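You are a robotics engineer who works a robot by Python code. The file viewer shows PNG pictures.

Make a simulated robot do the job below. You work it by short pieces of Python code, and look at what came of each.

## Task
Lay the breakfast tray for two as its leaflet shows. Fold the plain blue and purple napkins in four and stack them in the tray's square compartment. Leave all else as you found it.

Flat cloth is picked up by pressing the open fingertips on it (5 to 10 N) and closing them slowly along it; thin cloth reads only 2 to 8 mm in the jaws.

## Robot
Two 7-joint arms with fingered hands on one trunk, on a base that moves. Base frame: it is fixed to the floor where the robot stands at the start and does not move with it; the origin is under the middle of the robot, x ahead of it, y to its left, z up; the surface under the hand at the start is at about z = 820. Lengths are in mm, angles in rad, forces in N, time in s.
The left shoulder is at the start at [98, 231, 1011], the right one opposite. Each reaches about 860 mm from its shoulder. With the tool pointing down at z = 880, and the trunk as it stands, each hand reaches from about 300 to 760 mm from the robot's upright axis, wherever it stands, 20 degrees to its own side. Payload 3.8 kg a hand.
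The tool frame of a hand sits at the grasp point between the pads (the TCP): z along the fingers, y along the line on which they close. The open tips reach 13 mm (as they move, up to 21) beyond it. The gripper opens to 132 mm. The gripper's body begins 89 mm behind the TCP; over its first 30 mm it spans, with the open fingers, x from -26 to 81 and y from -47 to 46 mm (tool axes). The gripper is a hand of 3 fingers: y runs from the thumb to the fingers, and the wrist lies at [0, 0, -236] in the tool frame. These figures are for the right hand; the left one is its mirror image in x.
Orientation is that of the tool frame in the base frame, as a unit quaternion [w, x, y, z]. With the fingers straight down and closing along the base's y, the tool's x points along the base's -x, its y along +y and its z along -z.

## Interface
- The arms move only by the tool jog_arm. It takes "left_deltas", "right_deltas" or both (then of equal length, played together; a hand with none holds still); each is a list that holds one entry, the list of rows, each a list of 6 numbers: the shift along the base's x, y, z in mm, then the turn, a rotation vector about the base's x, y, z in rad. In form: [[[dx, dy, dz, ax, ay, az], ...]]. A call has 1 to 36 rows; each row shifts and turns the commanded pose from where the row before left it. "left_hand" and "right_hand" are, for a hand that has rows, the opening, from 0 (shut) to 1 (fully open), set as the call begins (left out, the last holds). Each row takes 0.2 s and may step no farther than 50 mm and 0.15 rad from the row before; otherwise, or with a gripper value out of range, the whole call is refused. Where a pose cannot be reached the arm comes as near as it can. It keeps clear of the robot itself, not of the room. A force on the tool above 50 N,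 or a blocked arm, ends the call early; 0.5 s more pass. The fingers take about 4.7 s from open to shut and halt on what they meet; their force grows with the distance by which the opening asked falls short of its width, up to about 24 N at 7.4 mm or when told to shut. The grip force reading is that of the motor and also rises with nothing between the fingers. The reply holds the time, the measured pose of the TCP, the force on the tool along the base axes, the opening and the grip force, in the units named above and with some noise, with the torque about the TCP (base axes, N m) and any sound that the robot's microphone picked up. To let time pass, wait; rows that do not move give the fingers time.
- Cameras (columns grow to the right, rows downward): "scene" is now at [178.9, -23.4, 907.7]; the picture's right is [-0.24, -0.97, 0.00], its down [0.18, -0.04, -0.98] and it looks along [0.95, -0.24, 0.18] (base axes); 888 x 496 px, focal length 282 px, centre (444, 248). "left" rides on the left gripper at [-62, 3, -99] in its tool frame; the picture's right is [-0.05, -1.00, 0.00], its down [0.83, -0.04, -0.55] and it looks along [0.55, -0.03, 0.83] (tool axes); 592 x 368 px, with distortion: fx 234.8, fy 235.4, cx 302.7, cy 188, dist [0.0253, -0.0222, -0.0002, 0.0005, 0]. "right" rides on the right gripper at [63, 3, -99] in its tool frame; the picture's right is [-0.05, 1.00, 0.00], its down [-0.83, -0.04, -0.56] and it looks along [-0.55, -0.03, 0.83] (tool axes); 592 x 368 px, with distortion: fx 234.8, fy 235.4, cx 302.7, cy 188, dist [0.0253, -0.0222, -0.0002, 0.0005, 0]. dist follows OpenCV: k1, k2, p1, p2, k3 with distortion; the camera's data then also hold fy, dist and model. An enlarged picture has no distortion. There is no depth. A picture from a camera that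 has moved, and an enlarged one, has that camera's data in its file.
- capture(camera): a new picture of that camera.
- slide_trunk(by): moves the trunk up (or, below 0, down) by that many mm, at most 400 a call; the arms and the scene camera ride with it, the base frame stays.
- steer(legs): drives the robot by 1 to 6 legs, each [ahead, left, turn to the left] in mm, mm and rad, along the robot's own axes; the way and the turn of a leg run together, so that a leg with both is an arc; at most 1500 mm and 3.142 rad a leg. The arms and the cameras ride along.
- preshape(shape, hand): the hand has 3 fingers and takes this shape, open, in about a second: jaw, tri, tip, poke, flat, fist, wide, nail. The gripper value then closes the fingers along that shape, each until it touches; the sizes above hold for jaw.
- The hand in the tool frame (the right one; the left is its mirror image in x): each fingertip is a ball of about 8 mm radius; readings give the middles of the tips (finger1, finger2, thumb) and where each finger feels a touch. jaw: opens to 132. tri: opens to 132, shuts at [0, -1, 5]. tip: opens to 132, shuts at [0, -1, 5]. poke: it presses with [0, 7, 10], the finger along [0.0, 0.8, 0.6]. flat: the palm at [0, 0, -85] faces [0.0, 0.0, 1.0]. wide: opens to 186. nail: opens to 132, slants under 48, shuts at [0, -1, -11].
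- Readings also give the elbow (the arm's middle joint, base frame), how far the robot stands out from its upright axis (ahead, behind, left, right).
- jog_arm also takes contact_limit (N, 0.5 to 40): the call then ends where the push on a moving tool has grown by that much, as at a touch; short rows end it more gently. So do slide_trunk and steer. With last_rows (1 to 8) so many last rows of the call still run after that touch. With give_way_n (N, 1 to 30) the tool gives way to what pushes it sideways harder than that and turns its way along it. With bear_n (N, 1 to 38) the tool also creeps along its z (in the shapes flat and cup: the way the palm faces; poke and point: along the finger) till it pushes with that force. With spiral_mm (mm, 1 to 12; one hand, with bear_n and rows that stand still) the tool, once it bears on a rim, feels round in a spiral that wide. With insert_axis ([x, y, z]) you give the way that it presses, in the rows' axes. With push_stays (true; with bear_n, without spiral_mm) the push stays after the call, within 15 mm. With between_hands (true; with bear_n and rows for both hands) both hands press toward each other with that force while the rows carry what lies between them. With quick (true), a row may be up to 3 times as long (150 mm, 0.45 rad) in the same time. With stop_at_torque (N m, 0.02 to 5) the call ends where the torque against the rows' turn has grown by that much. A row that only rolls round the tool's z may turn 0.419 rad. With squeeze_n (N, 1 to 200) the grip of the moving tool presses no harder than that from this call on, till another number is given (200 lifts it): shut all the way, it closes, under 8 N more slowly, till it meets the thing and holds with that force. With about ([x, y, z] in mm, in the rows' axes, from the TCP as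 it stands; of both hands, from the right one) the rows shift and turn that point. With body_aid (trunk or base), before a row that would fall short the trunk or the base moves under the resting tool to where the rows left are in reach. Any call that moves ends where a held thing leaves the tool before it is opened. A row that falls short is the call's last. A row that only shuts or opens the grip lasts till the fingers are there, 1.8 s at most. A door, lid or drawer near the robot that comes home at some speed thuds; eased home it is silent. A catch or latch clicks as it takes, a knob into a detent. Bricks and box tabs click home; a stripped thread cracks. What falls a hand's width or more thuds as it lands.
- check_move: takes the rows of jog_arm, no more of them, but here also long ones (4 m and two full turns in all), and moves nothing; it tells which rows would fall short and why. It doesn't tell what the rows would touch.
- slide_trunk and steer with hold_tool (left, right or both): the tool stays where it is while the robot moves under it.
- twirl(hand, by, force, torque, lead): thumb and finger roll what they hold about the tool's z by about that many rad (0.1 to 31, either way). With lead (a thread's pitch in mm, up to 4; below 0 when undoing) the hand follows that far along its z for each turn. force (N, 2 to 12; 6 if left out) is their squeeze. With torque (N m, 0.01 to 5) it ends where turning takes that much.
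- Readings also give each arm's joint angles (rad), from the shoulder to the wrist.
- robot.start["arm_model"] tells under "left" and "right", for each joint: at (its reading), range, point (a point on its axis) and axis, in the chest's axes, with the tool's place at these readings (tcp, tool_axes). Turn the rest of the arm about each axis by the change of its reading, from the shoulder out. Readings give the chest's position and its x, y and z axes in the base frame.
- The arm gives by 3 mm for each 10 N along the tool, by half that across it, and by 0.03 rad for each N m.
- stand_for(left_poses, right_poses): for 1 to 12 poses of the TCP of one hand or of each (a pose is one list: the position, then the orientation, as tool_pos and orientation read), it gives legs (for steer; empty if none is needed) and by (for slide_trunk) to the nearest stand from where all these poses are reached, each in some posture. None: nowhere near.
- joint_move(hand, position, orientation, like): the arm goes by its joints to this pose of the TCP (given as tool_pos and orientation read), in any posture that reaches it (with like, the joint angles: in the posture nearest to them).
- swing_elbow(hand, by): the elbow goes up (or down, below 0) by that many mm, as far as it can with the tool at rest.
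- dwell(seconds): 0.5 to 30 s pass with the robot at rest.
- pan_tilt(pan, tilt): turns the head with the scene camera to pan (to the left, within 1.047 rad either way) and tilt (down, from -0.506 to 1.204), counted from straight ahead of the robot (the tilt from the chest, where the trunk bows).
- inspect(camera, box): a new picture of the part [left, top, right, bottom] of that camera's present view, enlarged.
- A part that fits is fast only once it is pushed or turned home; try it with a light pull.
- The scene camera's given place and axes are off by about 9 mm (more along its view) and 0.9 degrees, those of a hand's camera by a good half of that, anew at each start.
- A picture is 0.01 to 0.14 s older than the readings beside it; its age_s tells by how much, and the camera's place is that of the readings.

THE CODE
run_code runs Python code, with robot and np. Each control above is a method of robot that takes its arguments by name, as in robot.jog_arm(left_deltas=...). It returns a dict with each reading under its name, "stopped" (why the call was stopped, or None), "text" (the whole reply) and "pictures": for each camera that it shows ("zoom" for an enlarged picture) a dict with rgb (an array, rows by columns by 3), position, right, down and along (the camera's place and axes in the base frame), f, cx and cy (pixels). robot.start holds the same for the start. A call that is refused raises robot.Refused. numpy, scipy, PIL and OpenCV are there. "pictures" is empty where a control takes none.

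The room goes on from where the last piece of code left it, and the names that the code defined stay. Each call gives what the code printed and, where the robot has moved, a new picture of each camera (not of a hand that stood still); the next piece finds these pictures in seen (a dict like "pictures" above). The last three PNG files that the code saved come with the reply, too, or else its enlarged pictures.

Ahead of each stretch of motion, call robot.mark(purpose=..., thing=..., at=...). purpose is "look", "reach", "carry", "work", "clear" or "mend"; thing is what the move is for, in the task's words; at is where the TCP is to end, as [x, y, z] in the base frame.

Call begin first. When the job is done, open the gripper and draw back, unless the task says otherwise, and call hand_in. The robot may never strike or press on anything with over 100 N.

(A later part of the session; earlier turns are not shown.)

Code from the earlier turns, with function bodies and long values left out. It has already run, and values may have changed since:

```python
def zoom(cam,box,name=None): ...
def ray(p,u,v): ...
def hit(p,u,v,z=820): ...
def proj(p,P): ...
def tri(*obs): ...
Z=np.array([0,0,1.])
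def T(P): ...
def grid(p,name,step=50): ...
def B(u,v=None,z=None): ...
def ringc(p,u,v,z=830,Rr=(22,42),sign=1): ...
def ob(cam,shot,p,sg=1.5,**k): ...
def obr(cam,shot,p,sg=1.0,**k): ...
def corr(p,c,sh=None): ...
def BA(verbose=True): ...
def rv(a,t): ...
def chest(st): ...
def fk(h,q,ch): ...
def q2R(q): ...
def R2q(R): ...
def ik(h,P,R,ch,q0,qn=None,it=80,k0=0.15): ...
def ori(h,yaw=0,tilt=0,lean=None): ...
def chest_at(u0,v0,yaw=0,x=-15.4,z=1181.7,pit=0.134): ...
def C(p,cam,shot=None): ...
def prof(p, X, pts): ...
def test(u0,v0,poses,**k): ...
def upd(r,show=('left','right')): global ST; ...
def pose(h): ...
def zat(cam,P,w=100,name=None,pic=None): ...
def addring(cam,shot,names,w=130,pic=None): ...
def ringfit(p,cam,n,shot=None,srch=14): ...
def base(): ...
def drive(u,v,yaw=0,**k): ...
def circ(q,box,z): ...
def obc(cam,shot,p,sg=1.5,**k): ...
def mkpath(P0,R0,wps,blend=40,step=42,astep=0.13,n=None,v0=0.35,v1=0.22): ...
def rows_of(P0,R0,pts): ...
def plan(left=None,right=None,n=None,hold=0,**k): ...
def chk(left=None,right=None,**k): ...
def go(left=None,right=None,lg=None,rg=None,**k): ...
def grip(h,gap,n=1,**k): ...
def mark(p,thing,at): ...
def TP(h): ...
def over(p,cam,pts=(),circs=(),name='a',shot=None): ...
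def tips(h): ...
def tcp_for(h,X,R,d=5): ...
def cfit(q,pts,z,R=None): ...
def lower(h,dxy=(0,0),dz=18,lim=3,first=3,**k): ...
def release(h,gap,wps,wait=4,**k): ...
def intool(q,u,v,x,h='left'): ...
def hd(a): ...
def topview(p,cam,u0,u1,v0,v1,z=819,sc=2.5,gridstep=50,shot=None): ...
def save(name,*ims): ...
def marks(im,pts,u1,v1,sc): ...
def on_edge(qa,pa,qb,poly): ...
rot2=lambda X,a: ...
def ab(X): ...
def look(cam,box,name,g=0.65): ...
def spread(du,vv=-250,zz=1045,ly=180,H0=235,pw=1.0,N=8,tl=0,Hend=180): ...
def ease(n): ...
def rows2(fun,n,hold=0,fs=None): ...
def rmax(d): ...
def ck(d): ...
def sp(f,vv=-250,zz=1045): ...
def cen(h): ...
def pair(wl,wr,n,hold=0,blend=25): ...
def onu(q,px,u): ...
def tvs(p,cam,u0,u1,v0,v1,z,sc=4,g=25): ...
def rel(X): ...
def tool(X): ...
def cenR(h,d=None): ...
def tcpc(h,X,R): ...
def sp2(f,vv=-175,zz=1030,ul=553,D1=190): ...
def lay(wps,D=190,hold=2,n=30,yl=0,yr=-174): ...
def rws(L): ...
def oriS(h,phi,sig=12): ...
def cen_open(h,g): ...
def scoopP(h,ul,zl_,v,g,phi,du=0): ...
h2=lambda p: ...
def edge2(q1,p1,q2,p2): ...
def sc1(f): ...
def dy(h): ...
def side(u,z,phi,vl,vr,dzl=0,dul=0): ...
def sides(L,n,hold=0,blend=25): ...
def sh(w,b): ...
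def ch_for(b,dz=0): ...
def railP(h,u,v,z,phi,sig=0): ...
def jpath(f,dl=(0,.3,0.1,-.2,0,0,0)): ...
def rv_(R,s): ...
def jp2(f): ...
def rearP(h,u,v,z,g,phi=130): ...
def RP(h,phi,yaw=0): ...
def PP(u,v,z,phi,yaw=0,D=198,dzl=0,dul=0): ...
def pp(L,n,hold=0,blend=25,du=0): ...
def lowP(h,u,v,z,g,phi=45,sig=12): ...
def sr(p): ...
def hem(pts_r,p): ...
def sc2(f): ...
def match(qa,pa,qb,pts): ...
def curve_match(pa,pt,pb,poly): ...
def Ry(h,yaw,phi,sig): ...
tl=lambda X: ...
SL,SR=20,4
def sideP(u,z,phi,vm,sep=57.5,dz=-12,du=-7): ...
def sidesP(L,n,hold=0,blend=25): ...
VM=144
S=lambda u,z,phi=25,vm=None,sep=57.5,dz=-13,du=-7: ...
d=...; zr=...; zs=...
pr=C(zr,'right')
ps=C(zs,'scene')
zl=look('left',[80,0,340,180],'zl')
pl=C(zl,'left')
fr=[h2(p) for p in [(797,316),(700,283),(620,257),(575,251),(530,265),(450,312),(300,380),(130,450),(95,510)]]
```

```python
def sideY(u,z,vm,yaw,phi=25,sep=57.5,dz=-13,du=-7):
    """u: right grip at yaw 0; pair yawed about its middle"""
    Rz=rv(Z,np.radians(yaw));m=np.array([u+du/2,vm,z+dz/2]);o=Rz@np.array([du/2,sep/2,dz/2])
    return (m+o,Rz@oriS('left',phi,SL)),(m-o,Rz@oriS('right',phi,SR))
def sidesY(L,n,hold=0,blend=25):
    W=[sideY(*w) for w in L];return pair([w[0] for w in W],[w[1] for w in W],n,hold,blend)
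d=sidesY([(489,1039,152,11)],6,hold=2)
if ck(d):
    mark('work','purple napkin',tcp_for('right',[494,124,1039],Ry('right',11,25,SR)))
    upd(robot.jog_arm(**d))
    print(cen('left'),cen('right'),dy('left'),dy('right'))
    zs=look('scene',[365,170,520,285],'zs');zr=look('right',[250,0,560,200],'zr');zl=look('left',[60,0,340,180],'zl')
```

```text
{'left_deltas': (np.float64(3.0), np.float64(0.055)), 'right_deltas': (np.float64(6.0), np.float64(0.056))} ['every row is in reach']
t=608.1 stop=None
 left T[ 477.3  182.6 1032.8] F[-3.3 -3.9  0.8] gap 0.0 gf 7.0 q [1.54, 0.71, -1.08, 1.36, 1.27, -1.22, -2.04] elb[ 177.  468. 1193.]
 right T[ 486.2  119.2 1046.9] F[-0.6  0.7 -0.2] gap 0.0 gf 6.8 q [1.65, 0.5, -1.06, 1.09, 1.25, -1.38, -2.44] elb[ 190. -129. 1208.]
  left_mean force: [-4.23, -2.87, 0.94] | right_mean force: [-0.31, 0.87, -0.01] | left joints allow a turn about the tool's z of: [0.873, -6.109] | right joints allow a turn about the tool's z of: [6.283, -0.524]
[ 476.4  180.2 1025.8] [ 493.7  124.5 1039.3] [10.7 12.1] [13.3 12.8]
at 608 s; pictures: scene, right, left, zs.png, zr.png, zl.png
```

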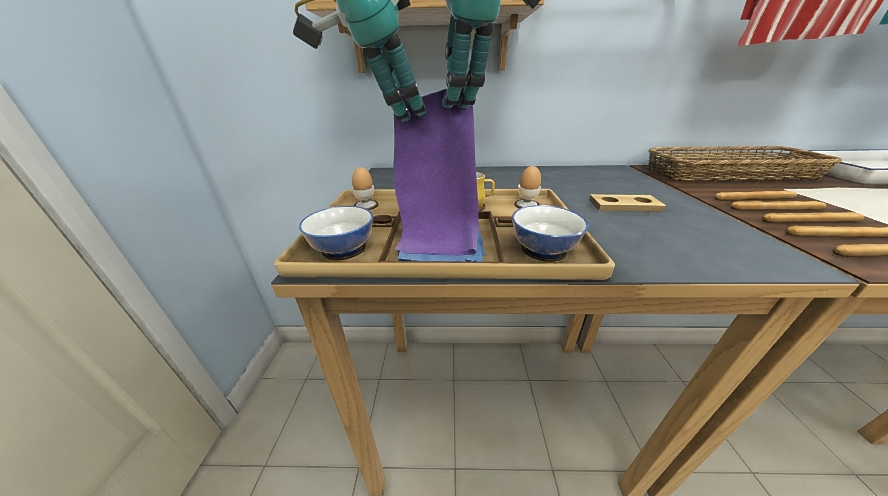

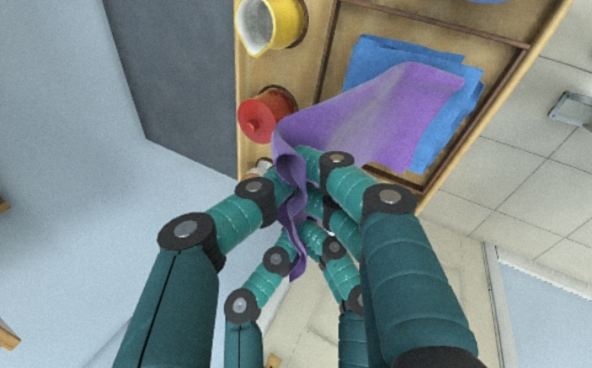

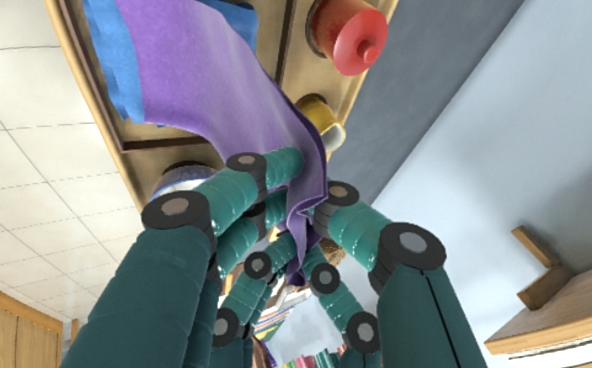

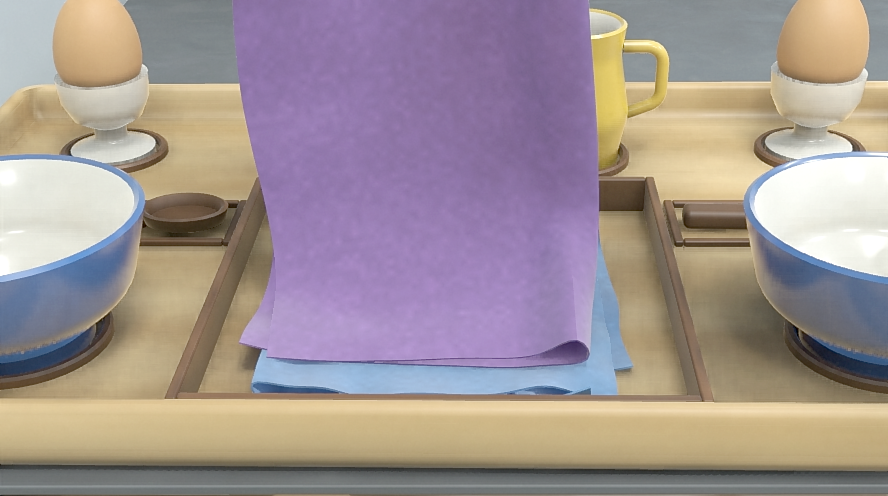

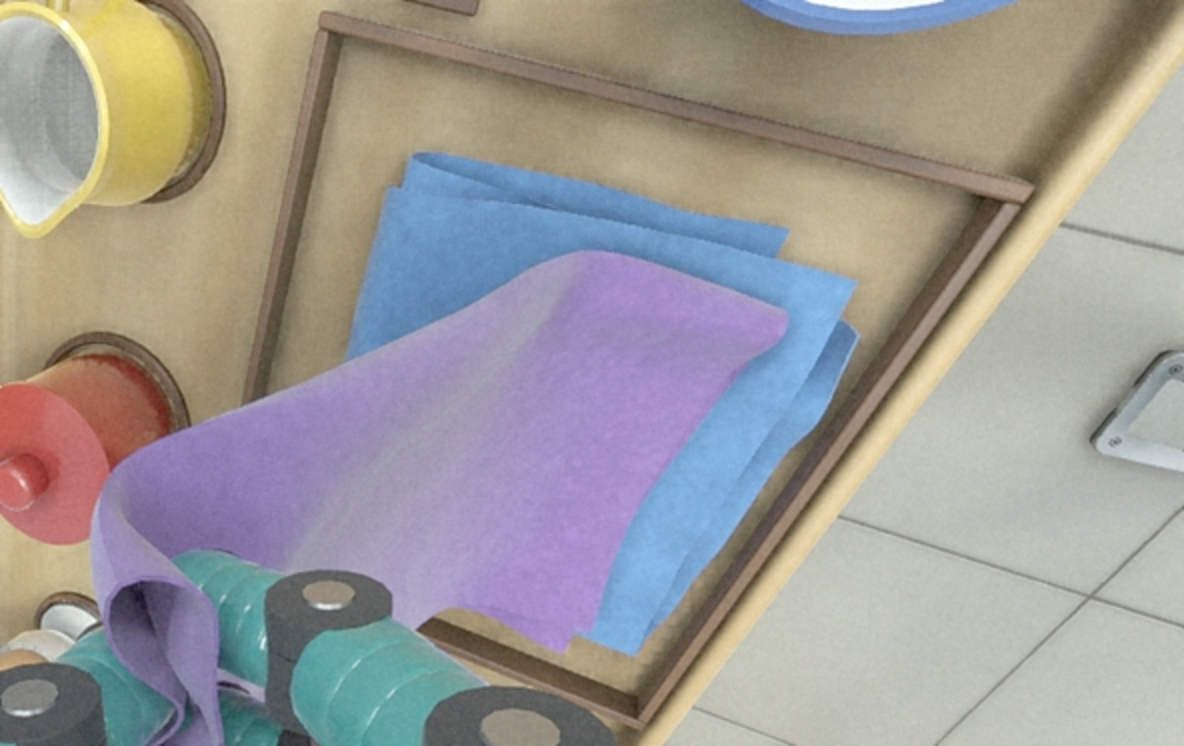

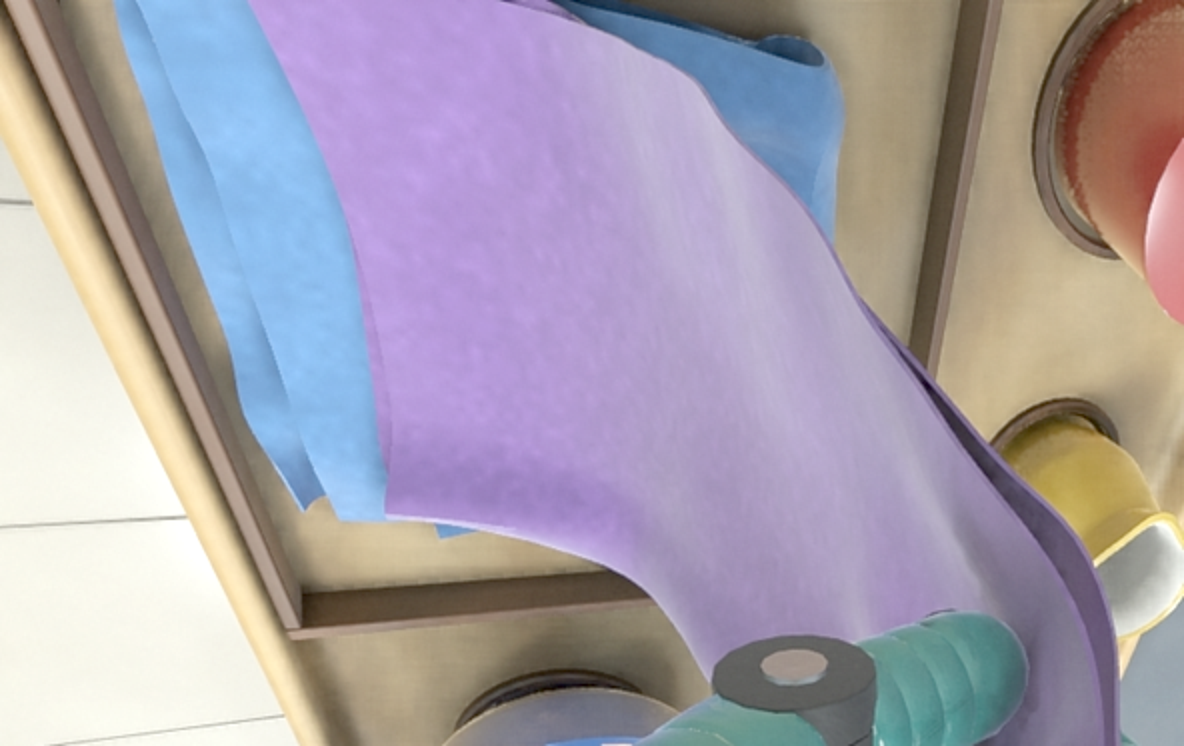

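```python
pr=C(zr,'right');ps=C(zs,'scene');pl=C(zl,'left')
for nm,a,b in [('fold corner',(788,318),(589,352)),('open lower',(565,653),(240,342)),('open upper',(590,635),(267,357))]:
    X,e=tri((pr,*h2(a)),(ps,*b));print(nm,T(X),e)
X,e=tri((pl,*h2((387,514))),(ps,589,352));print('fold corner L',T(X),e)
fr=[h2(p) for p in [(788,318),(700,283),(620,255),(580,251),(530,268),(450,315),(300,382),(130,452),(95,510)]]
fl=[h2(p) for p in [(387,514),(480,527),(560,548),(620,572),(660,605),(712,680)]]
for p in [(660,605),(620,572),(560,548),(480,527),(700,660)]:
    print('foldL',p,curve_match(pl,h2(p),pr,fr)[:2])
for p in [(597,220),(598,150),(595,80),(589,10)]:
    print('fold',p,curve_match(ps,p,pr,fr)[:2])
ol=[h2(p) for p in [(500,0),(590,25),(690,80),(725,130),(800,205),(860,300),(930,410),(1000,495),(1070,580),(1093,690)]]
for p in [(272,310),(275,260),(266,200),(252,130),(240,70),(233,5)]:
    print('open',p,curve_match(ps,p,pl,ol)[:2])
zs2=look('scene',[380,70,500,150],'zs2')
zr2=look('right',[235,110,365,300],'zr2');zl2=look('left',[240,130,380,310],'zl2')
```

```text
fold corner [403.6  95.8 842.8] [3.2, 3.2]
open lower [412.9 217.9 843.1] [3.2, 3.2]
open upper [407.8 208.4 840.3] [3.8, 3.8]
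fold corner L [397.6  93.6 845.4] [0.4, 0.4]
foldL (660, 605) (np.float64(0.046295735749994994), array([456.8,  87.6, 882.9]))
foldL (620, 572) (np.float64(0.08027395316897407), array([449. ,  89.5, 870.3]))
foldL (560, 548) (np.float64(0.21050490172008968), array([435.8,  92.1, 861.7]))
foldL (480, 527) (np.float64(0.08151602140312744), array([418.1,  95.2, 854.8]))
foldL (700, 660) (np.float64(0.10197322800297924), array([462.7,  85.3, 903.1]))
fold (597, 220) (np.float64(0.004587966936991484), array([428.2,  89.4, 880.5]))
fold (598, 150) (np.float64(0.001110250285706525), array([461.7,  86.6, 892.6]))
fold (595, 80) (np.float64(0.15001005662538128), array([470.1,  88. , 916.2]))
fold (589, 10) (np.float64(0.03745410424919776), array([476.6,  90.7, 939.7]))
open (272, 310) (np.float64(4.113284661569003), array([441.7, 206.2, 838.7]))
open (275, 260) (np.float64(0.04429081858845901), array([450.7, 206.9, 854.2]))
open (266, 200) (np.float64(0.016873900744469747), array([459.1, 209.5, 875.1]))
open (252, 130) (np.float64(0.08424867437045241), array([464.3, 212.9, 900.7]))
open (240, 70) (np.float64(0.021159221442091748), array([464.3, 214.9, 923.4]))
open (233, 5) (np.float64(0.12909791443195703), array([466.6, 215.4, 945.9]))
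at 608 s; pictures: zs2.png, zr2.png, zl2.png
```

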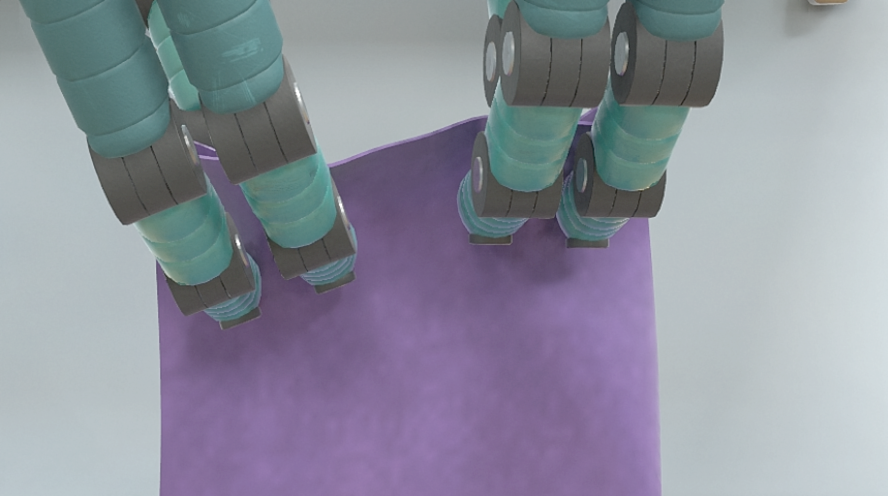

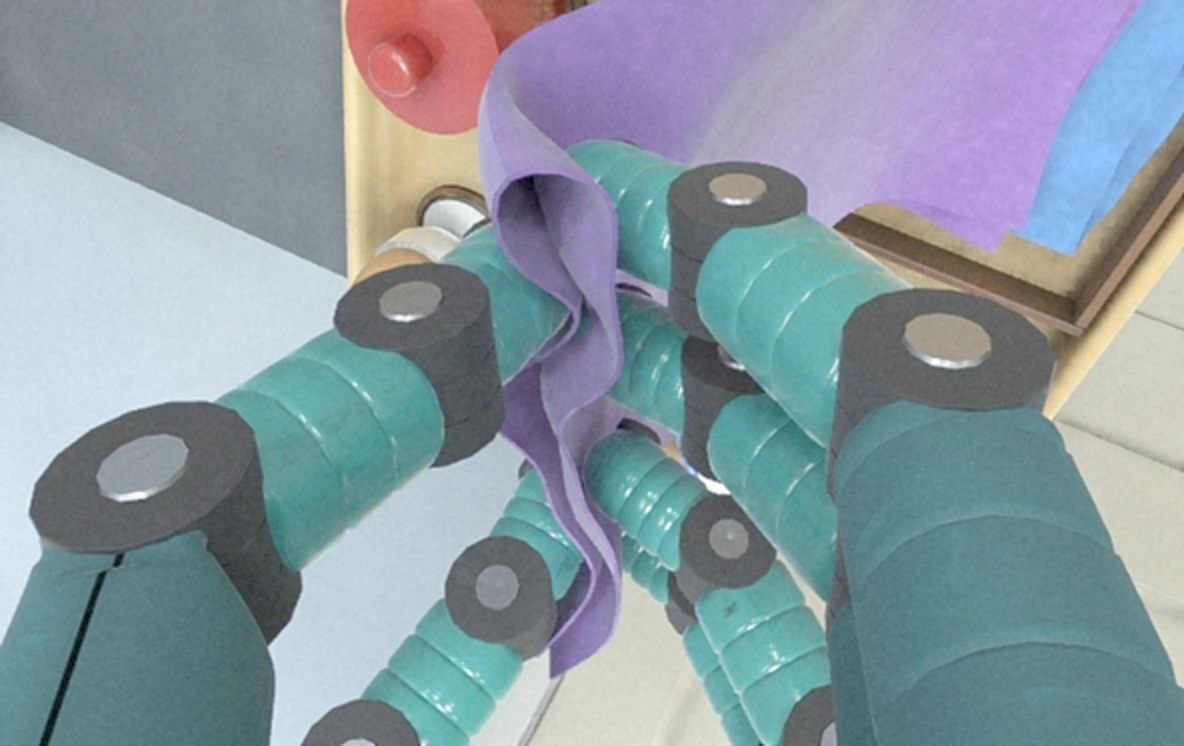

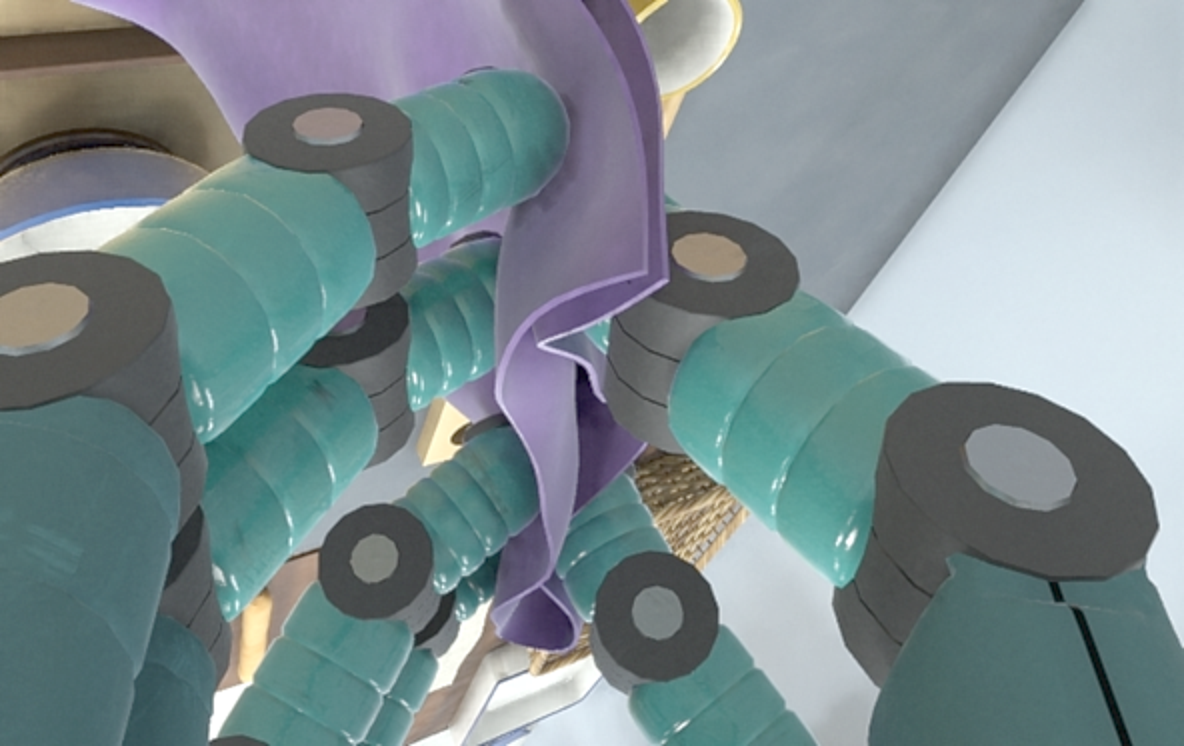

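```python
d=sidesY([(504,1003,151,5),(531,953,148,-1)],10,hold=0)
if ck(d):
    mark('work','purple napkin',tcp_for('right',[531,119,953],oriS('right',25,SR)))
    upd(robot.jog_arm(**d))
    print(cen('left'),cen('right'),dy('left'),dy('right'))
    zs=look('scene',[365,150,520,285],'zs');zr=look('right',[250,0,592,230],'zr');zl=look('left',[0,0,340,230],'zl')
```

```text
{'left_deltas': (np.float64(13.0), np.float64(0.034)), 'right_deltas': (np.float64(13.0), np.float64(0.035))} ['every row is in reach']
t=610.5 stop=None
 left T[525.6 178.9 947.1] F[-3.1 -3.6  1.5] gap 0.0 gf 7.1 q [1.46, 0.54, -1.08, 0.96, 1.4, -1.04, -2.56] elb[ 184.  426. 1149.]
 right T[523.2 114.9 959.9] F[-0.1  0.9 -0.2] gap 0.0 gf 7.1 q [1.58, 0.35, -1.12, 0.84, 1.13, -1.25, -2.33] elb[ 190.  -89. 1167.]
  left joints allow a turn about the tool's z of: [0.349, -5.76] | right joints allow a turn about the tool's z of: [5.585, -0.698]
[524.2 176.6 940.1] [531.6 118.5 952.3] [10.7 12.1] [13.3 12.8]
at 611 s; pictures: scene, right, left, zs.png, zr.png, zl.png
```

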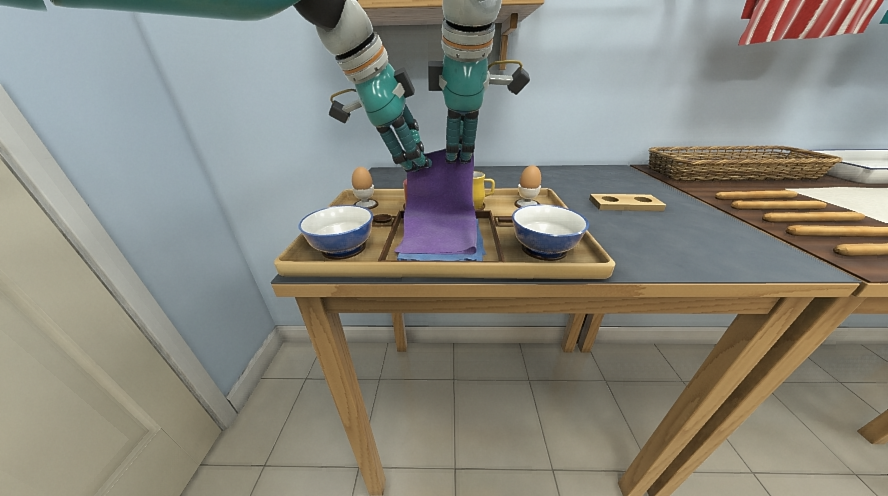

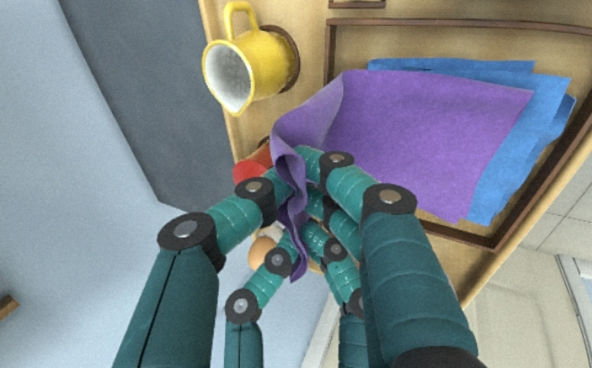

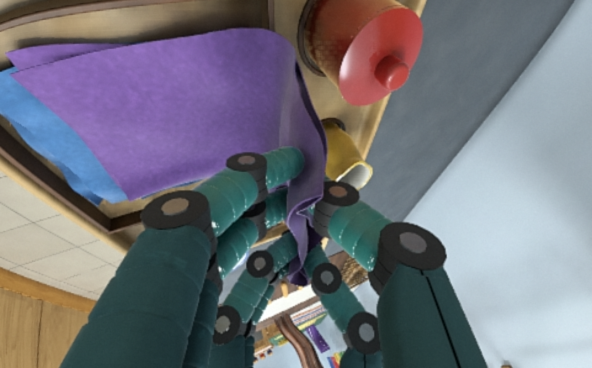

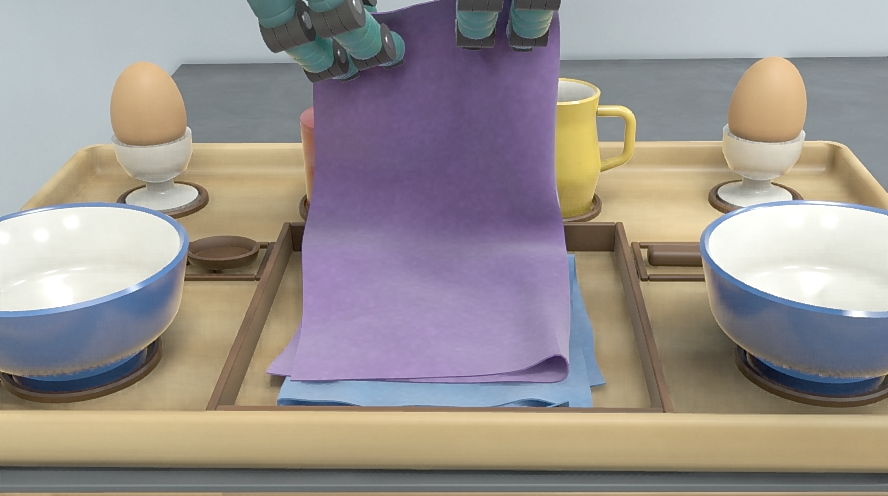

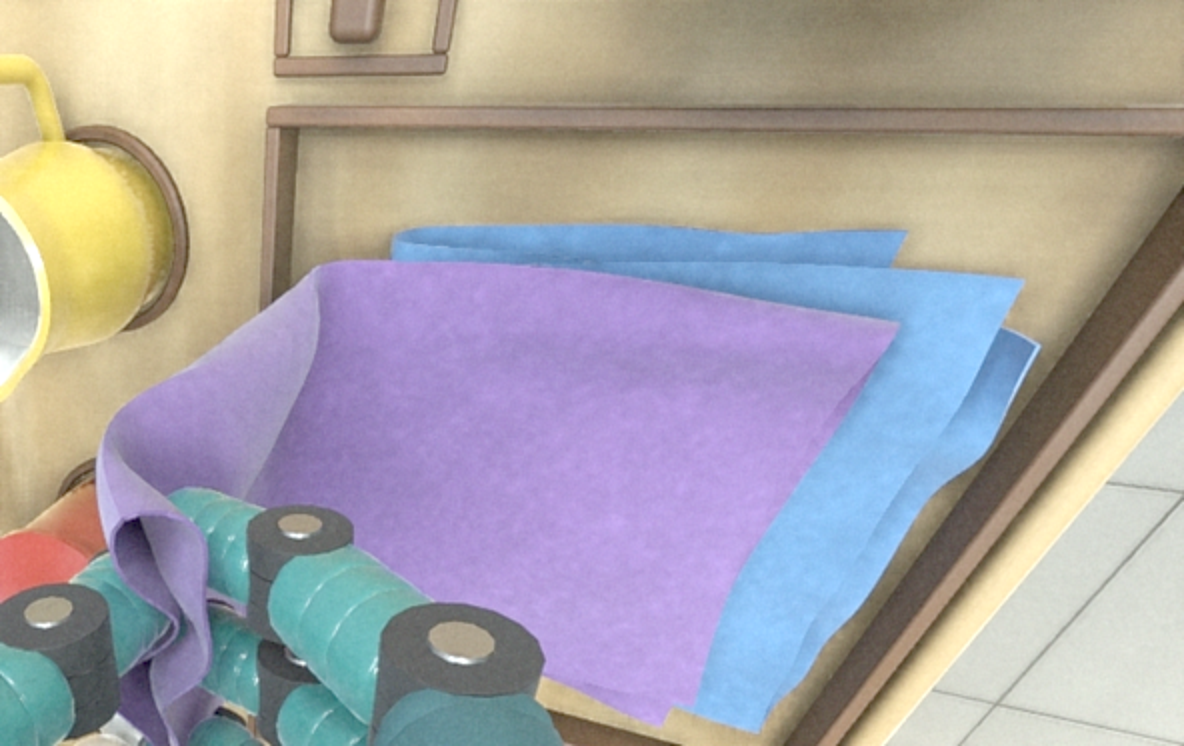

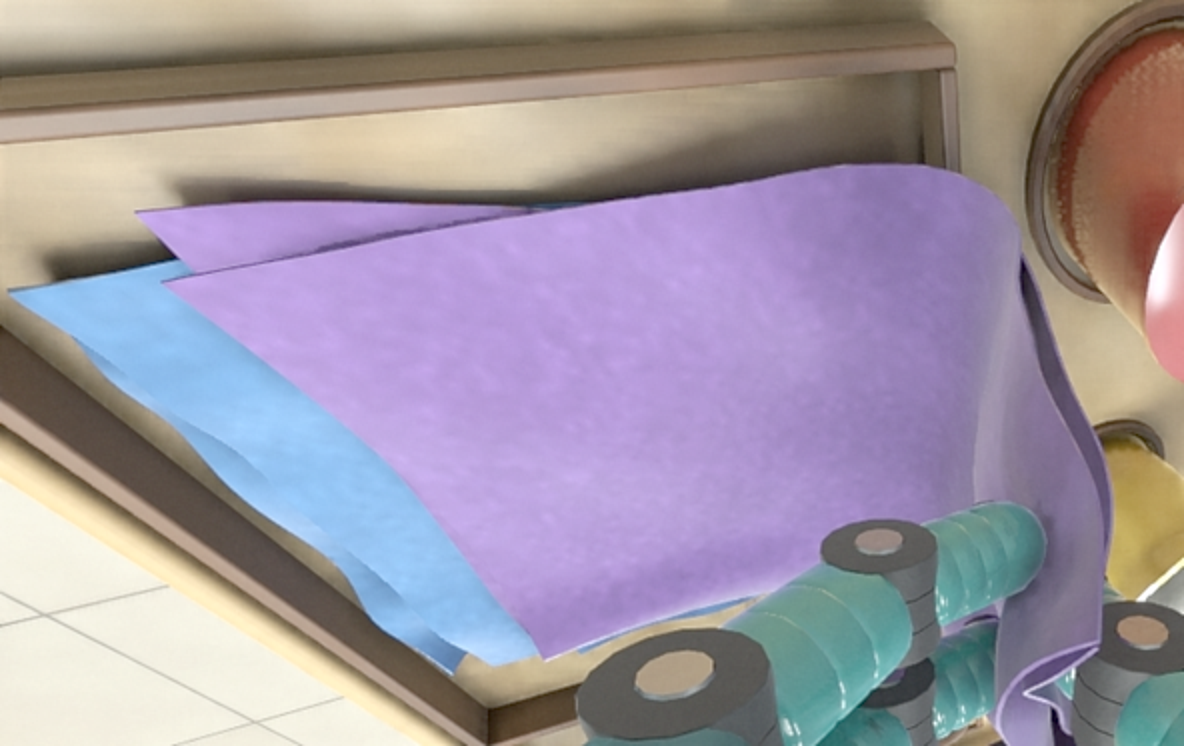

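```python
pr=C(zr,'right');ps=C(zs,'scene');pl=C(zl,'left')
for nm,a,b in [('fold corner',(900,323),(568,368)),('open lower',(660,725),(266,372)),('open upper',(693,712),(290,378))]:
    X,e=tri((pr,*h2(a)),(ps,*b));print('R',nm,T(X),e,T(hit(pr,*h2(a),840)))
for nm,a,b in [('fold corner',(543,659),(568,368)),('open lower',(136,212),(266,372)),('open upper',(162,282),(290,378))]:
    X,e=tri((pl,*h2(a)),(ps,*b));print('L',nm,T(X),e,T(hit(pl,*h2(a),840)))
print('far wall R',T(hit(pr,*h2((297,128)),842)),'L',T(hit(pl,*h2((938,70)),842)))
print('fold edge',[T(hit(pr,*h2(p),843)).round() for p in[(750,296),(600,270),(450,262),(330,263)]])
print('open edge',[T(hit(pl,*h2(p),840)).round() for p in[(400,232),(560,208),(700,190),(850,165)]])
```

```text
R fold corner [410.4  93.7 839.9] [1.9, 1.9] [410.7  95.6 840. ]
R open lower [416.1 220.  836.5] [2.4, 2.4] [417.2 220.  840. ]
R open upper [410.  209.5 837.7] [3.2, 3.2] [410.8 211.6 840. ]
L fold corner [404.7  92.  843.4] [0.7, 0.7] [402.7  87.2 840. ]
L open lower [408.8 216.2 839.4] [0.3, 0.3] [409.2 216.1 840. ]
L open upper [403.7 205.6 839.5] [0.2, 0.2] [404.  205.6 840. ]
far wall R [544.   58.6 842. ] L [544.  224.5 842. ]
fold edge [array([439.,  91., 843.]), array([470.,  87., 843.]), array([503.,  87., 843.]), array([534.,  88., 843.])]
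open edge [array([441., 208., 840.]), array([468., 209., 840.]), array([493., 209., 840.]), array([524., 209., 840.])]
at 611 s; pictures: none, as the robot has not moved
```

```python
d=sidesY([(506,947,149,-2),(480,935,150,-3),(462,915,151,-4),(453,892,151,-4),(451,875,151,-4)],13,hold=2,blend=14)
if ck(d):
    mark('work','purple napkin',tcp_for('right',[449,122,875],Ry('right',-4,25,SR)))
    upd(robot.jog_arm(**d,contact_limit=8))
    print(cen('left'),cen('right'),dy('left'),dy('right'),T(tips('left')),T(tips('right')))
    zs=look('scene',[365,170,520,285],'zs');zr=look('right',[120,0,560,300],'zr');zl=look('left',[40,0,480,300],'zl')
```

```text
{'left_deltas': (np.float64(12.0), np.float64(0.009)), 'right_deltas': (np.float64(12.0), np.float64(0.009))} ['every row is in reach']
t=616.3 stop=None
 left T[447.8 182.3 869. ] F[-2.9 -3.4  1.1] gap 0.0 gf 7.1 q [1.27, 0.68, -1.16, 1.37, 1.23, -0.93, -2.34] elb[ 157.  486. 1106.]
 right T[439.9 119.4 882.9] F[-0.   0.5  0.2] gap 0.0 gf 7.3 q [1.42, 0.47, -1.24, 1.32, 0.97, -1.28, -1.91] elb[ 181. -143. 1123.]
  left_mean force: [-3.71, -2.32, 1.17] | right_mean force: [0.01, 0.57, 0.46] | left joints allow a turn about the tool's z of: [0.698, -6.283] | right joints allow a turn about the tool's z of: [5.76, -1.222]
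[446.2 180.2 862. ] [448.6 122.5 875.4] [10.7 12.1] [13.3 12.8] [[444.5 191.1 855.6]
 [437.8 169.7 863.3]
 [451.3 179.9 864.6]] [[442.5 111.6 870.6]
 [443.5 134.9 873.1]
 [454.1 121.8 878.8]]
at 616 s; pictures: scene, right, left, zs.png, zr.png, zl.png
```

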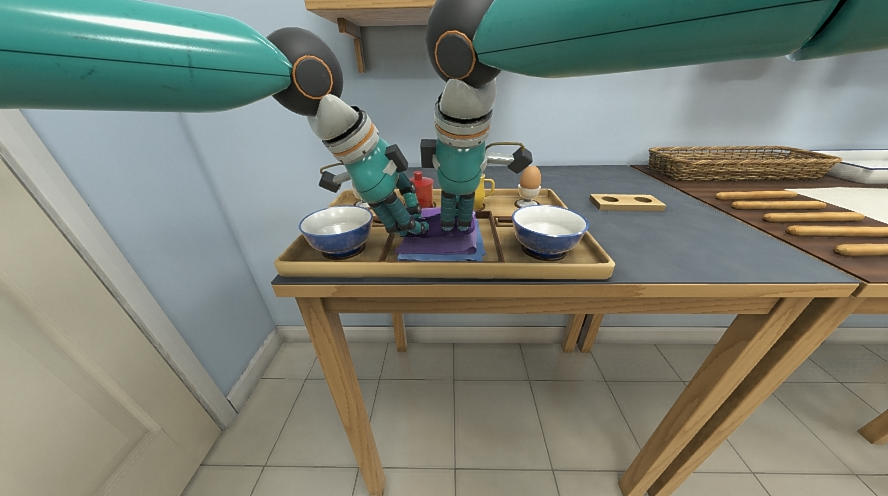

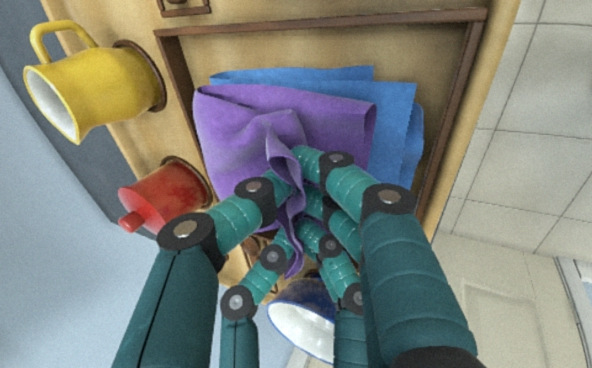

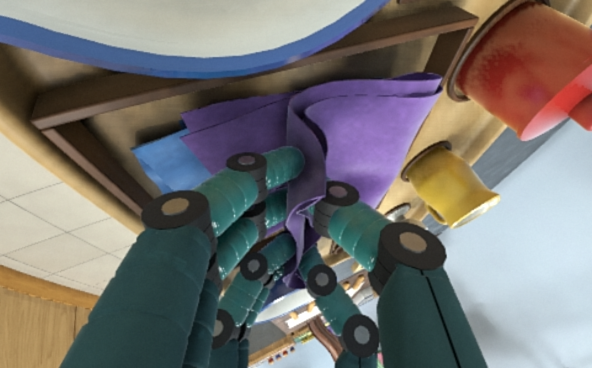

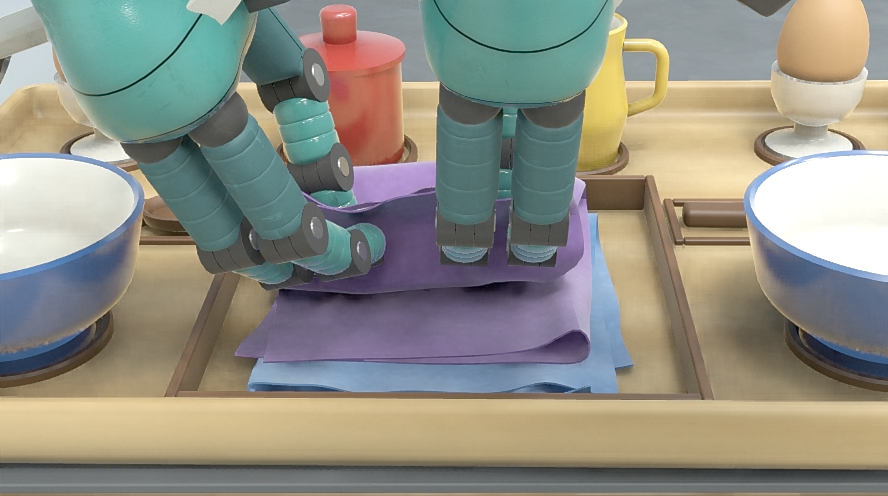

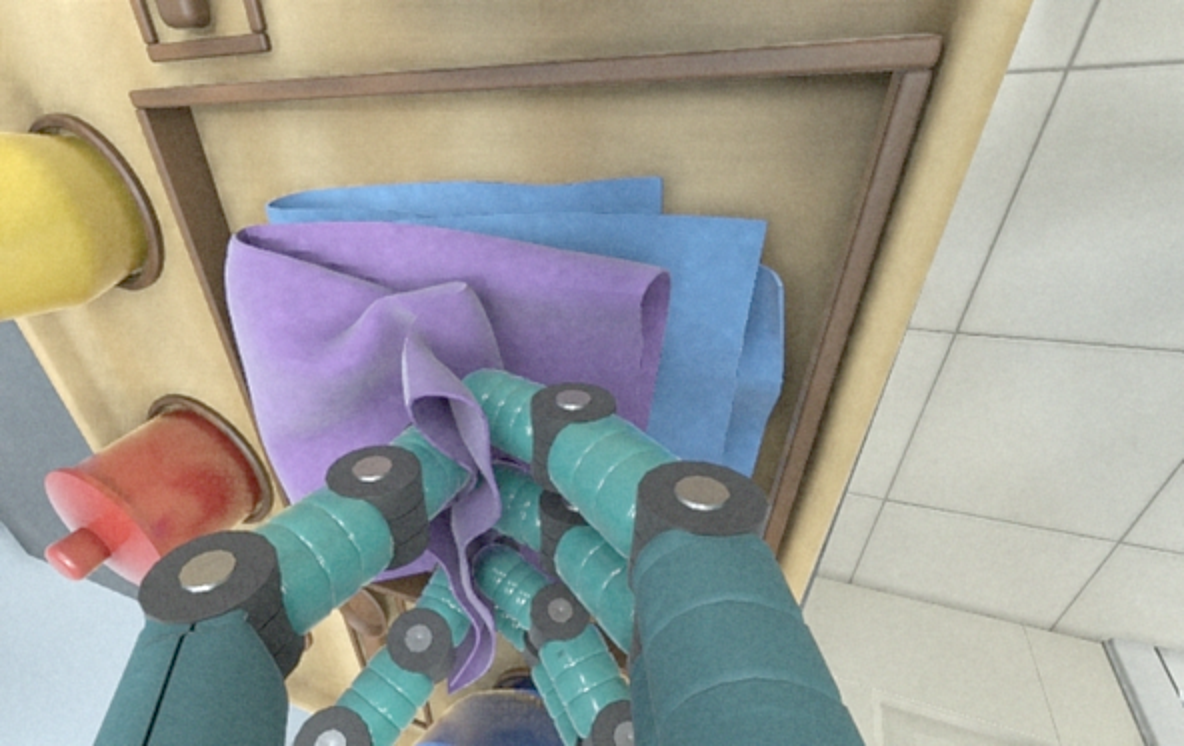

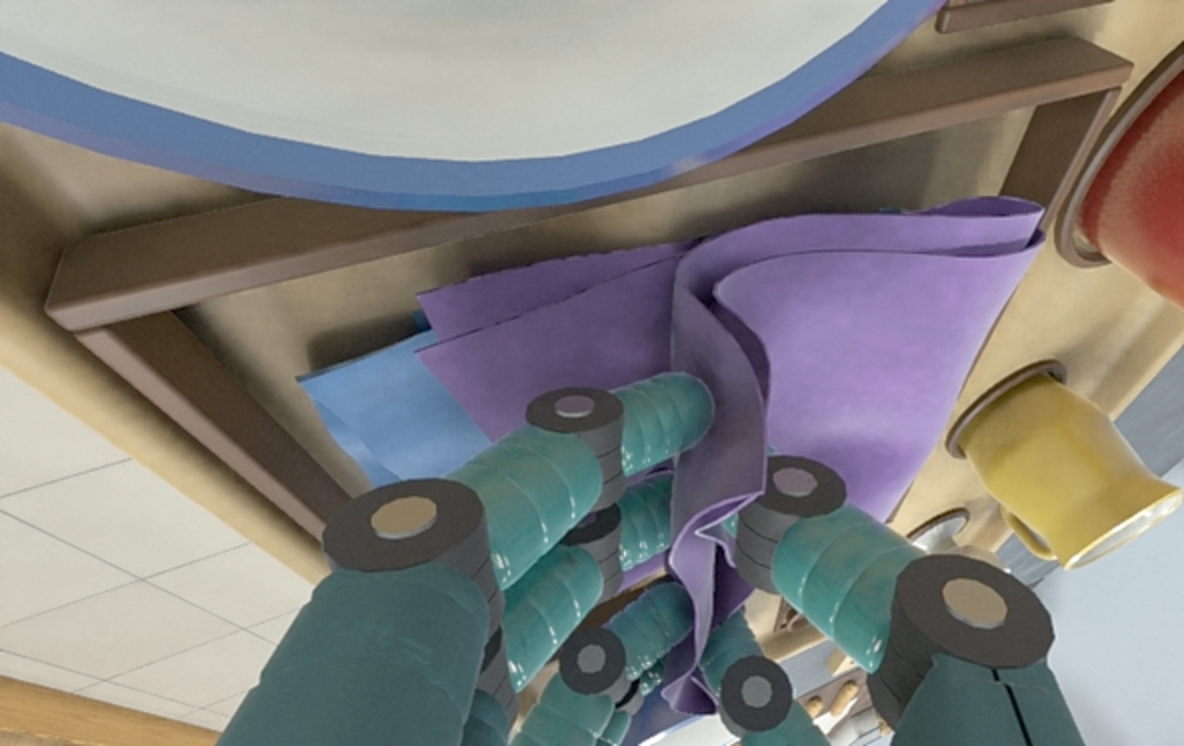

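```python
pr=C(zr,'right');ps=C(zs,'scene');pl=C(zl,'left')
for nm,a,z in [('fold apex',(230,250),848),('corner',(668,272),843),('flap root',(465,285),850),('wall in',(192,108),842),('wall in near',(890,72),842),('wall out',(133,92),842)]: print('R',nm,T(hit(pr,*h2(a),z)))
for nm,a,z in [('fold apex',(1043,212),850),('fold apex2',(1043,238),854),('open lower',(418,295),839),('open upper',(416,351),840),('flap root',(678,270),845),('wall',(1095,95),842),('wall',(1035,103),842)]: print('L',nm,T(hit(pl,*h2(a),z)))
X,e=tri((pr,*h2((238,236))),(ps,583,182));print(T(X),e)
```

```text
R fold apex [530.7  89.4 848. ]
R corner [411.4  92.6 843. ]
R flap root [456.  95. 850.]
R wall in [533.  56. 842.]
R wall in near [380.5  60.8 842. ]
R wall out [552.4  51.2 842. ]
L fold apex [530.6 207.4 850. ]
L fold apex2 [528.9 204.2 854. ]
L open lower [408.4 218.2 839. ]
L open upper [404.  208.8 840. ]
L flap root [450.3 214.1 845. ]
L wall [540.3 224.9 842. ]
L wall [524.7 226.2 842. ]
[521.9  85.2 852.1] [0.9, 0.9]
at 616 s; pictures: none, as the robot has not moved
```

```python
rel=[(0,0,2),(0,0,2),(0,0,1),(-2,0,1),(-4,0,1),(-5,0,1),(-5,0,2),(-4,0,5),(-4,0,10),(-4,0,18),(-4,0,24),(-3,0,20),(-2,0,10)]
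d=dict(left_deltas=rws(rel),right_deltas=rws(rel))
if ck(d):
    mark('clear','purple napkin',TP('right')+np.sum(rel,0))
    upd(robot.jog_arm(**d,left_hand=26/132,right_hand=26/132))
    zs=look('scene',[365,170,520,285],'zs');zr=look('right',[120,0,500,240],'zr');zl=look('left',[100,0,480,240],'zl')
```

```text
{'left_deltas': (np.float64(24.0), np.float64(0.0)), 'right_deltas': (np.float64(24.0), np.float64(0.0))} ['every row is in reach']
t=619.4 stop=None
 left T[410.7 182.  965.5] F[-2.8 -3.   0.4] gap 25.5 gf 0.1 q [1.37, 0.82, -1.09, 1.64, 1.28, -1.1, -2.19] elb[ 155.  516. 1153.]
 right T[402.8 119.3 980.3] F[-0.3 -0.2  0. ] gap 25.5 gf 0.1 q [1.52, 0.58, -1.15, 1.56, 1.08, -1.48, -1.82] elb[ 184. -165. 1171.]
  left joints allow a turn about the tool's z of: [0.873, -6.283] | right joints allow a turn about the tool's z of: [5.76, -1.222]
at 619 s; pictures: scene, right, left, zs.png, zr.png, zl.png
```

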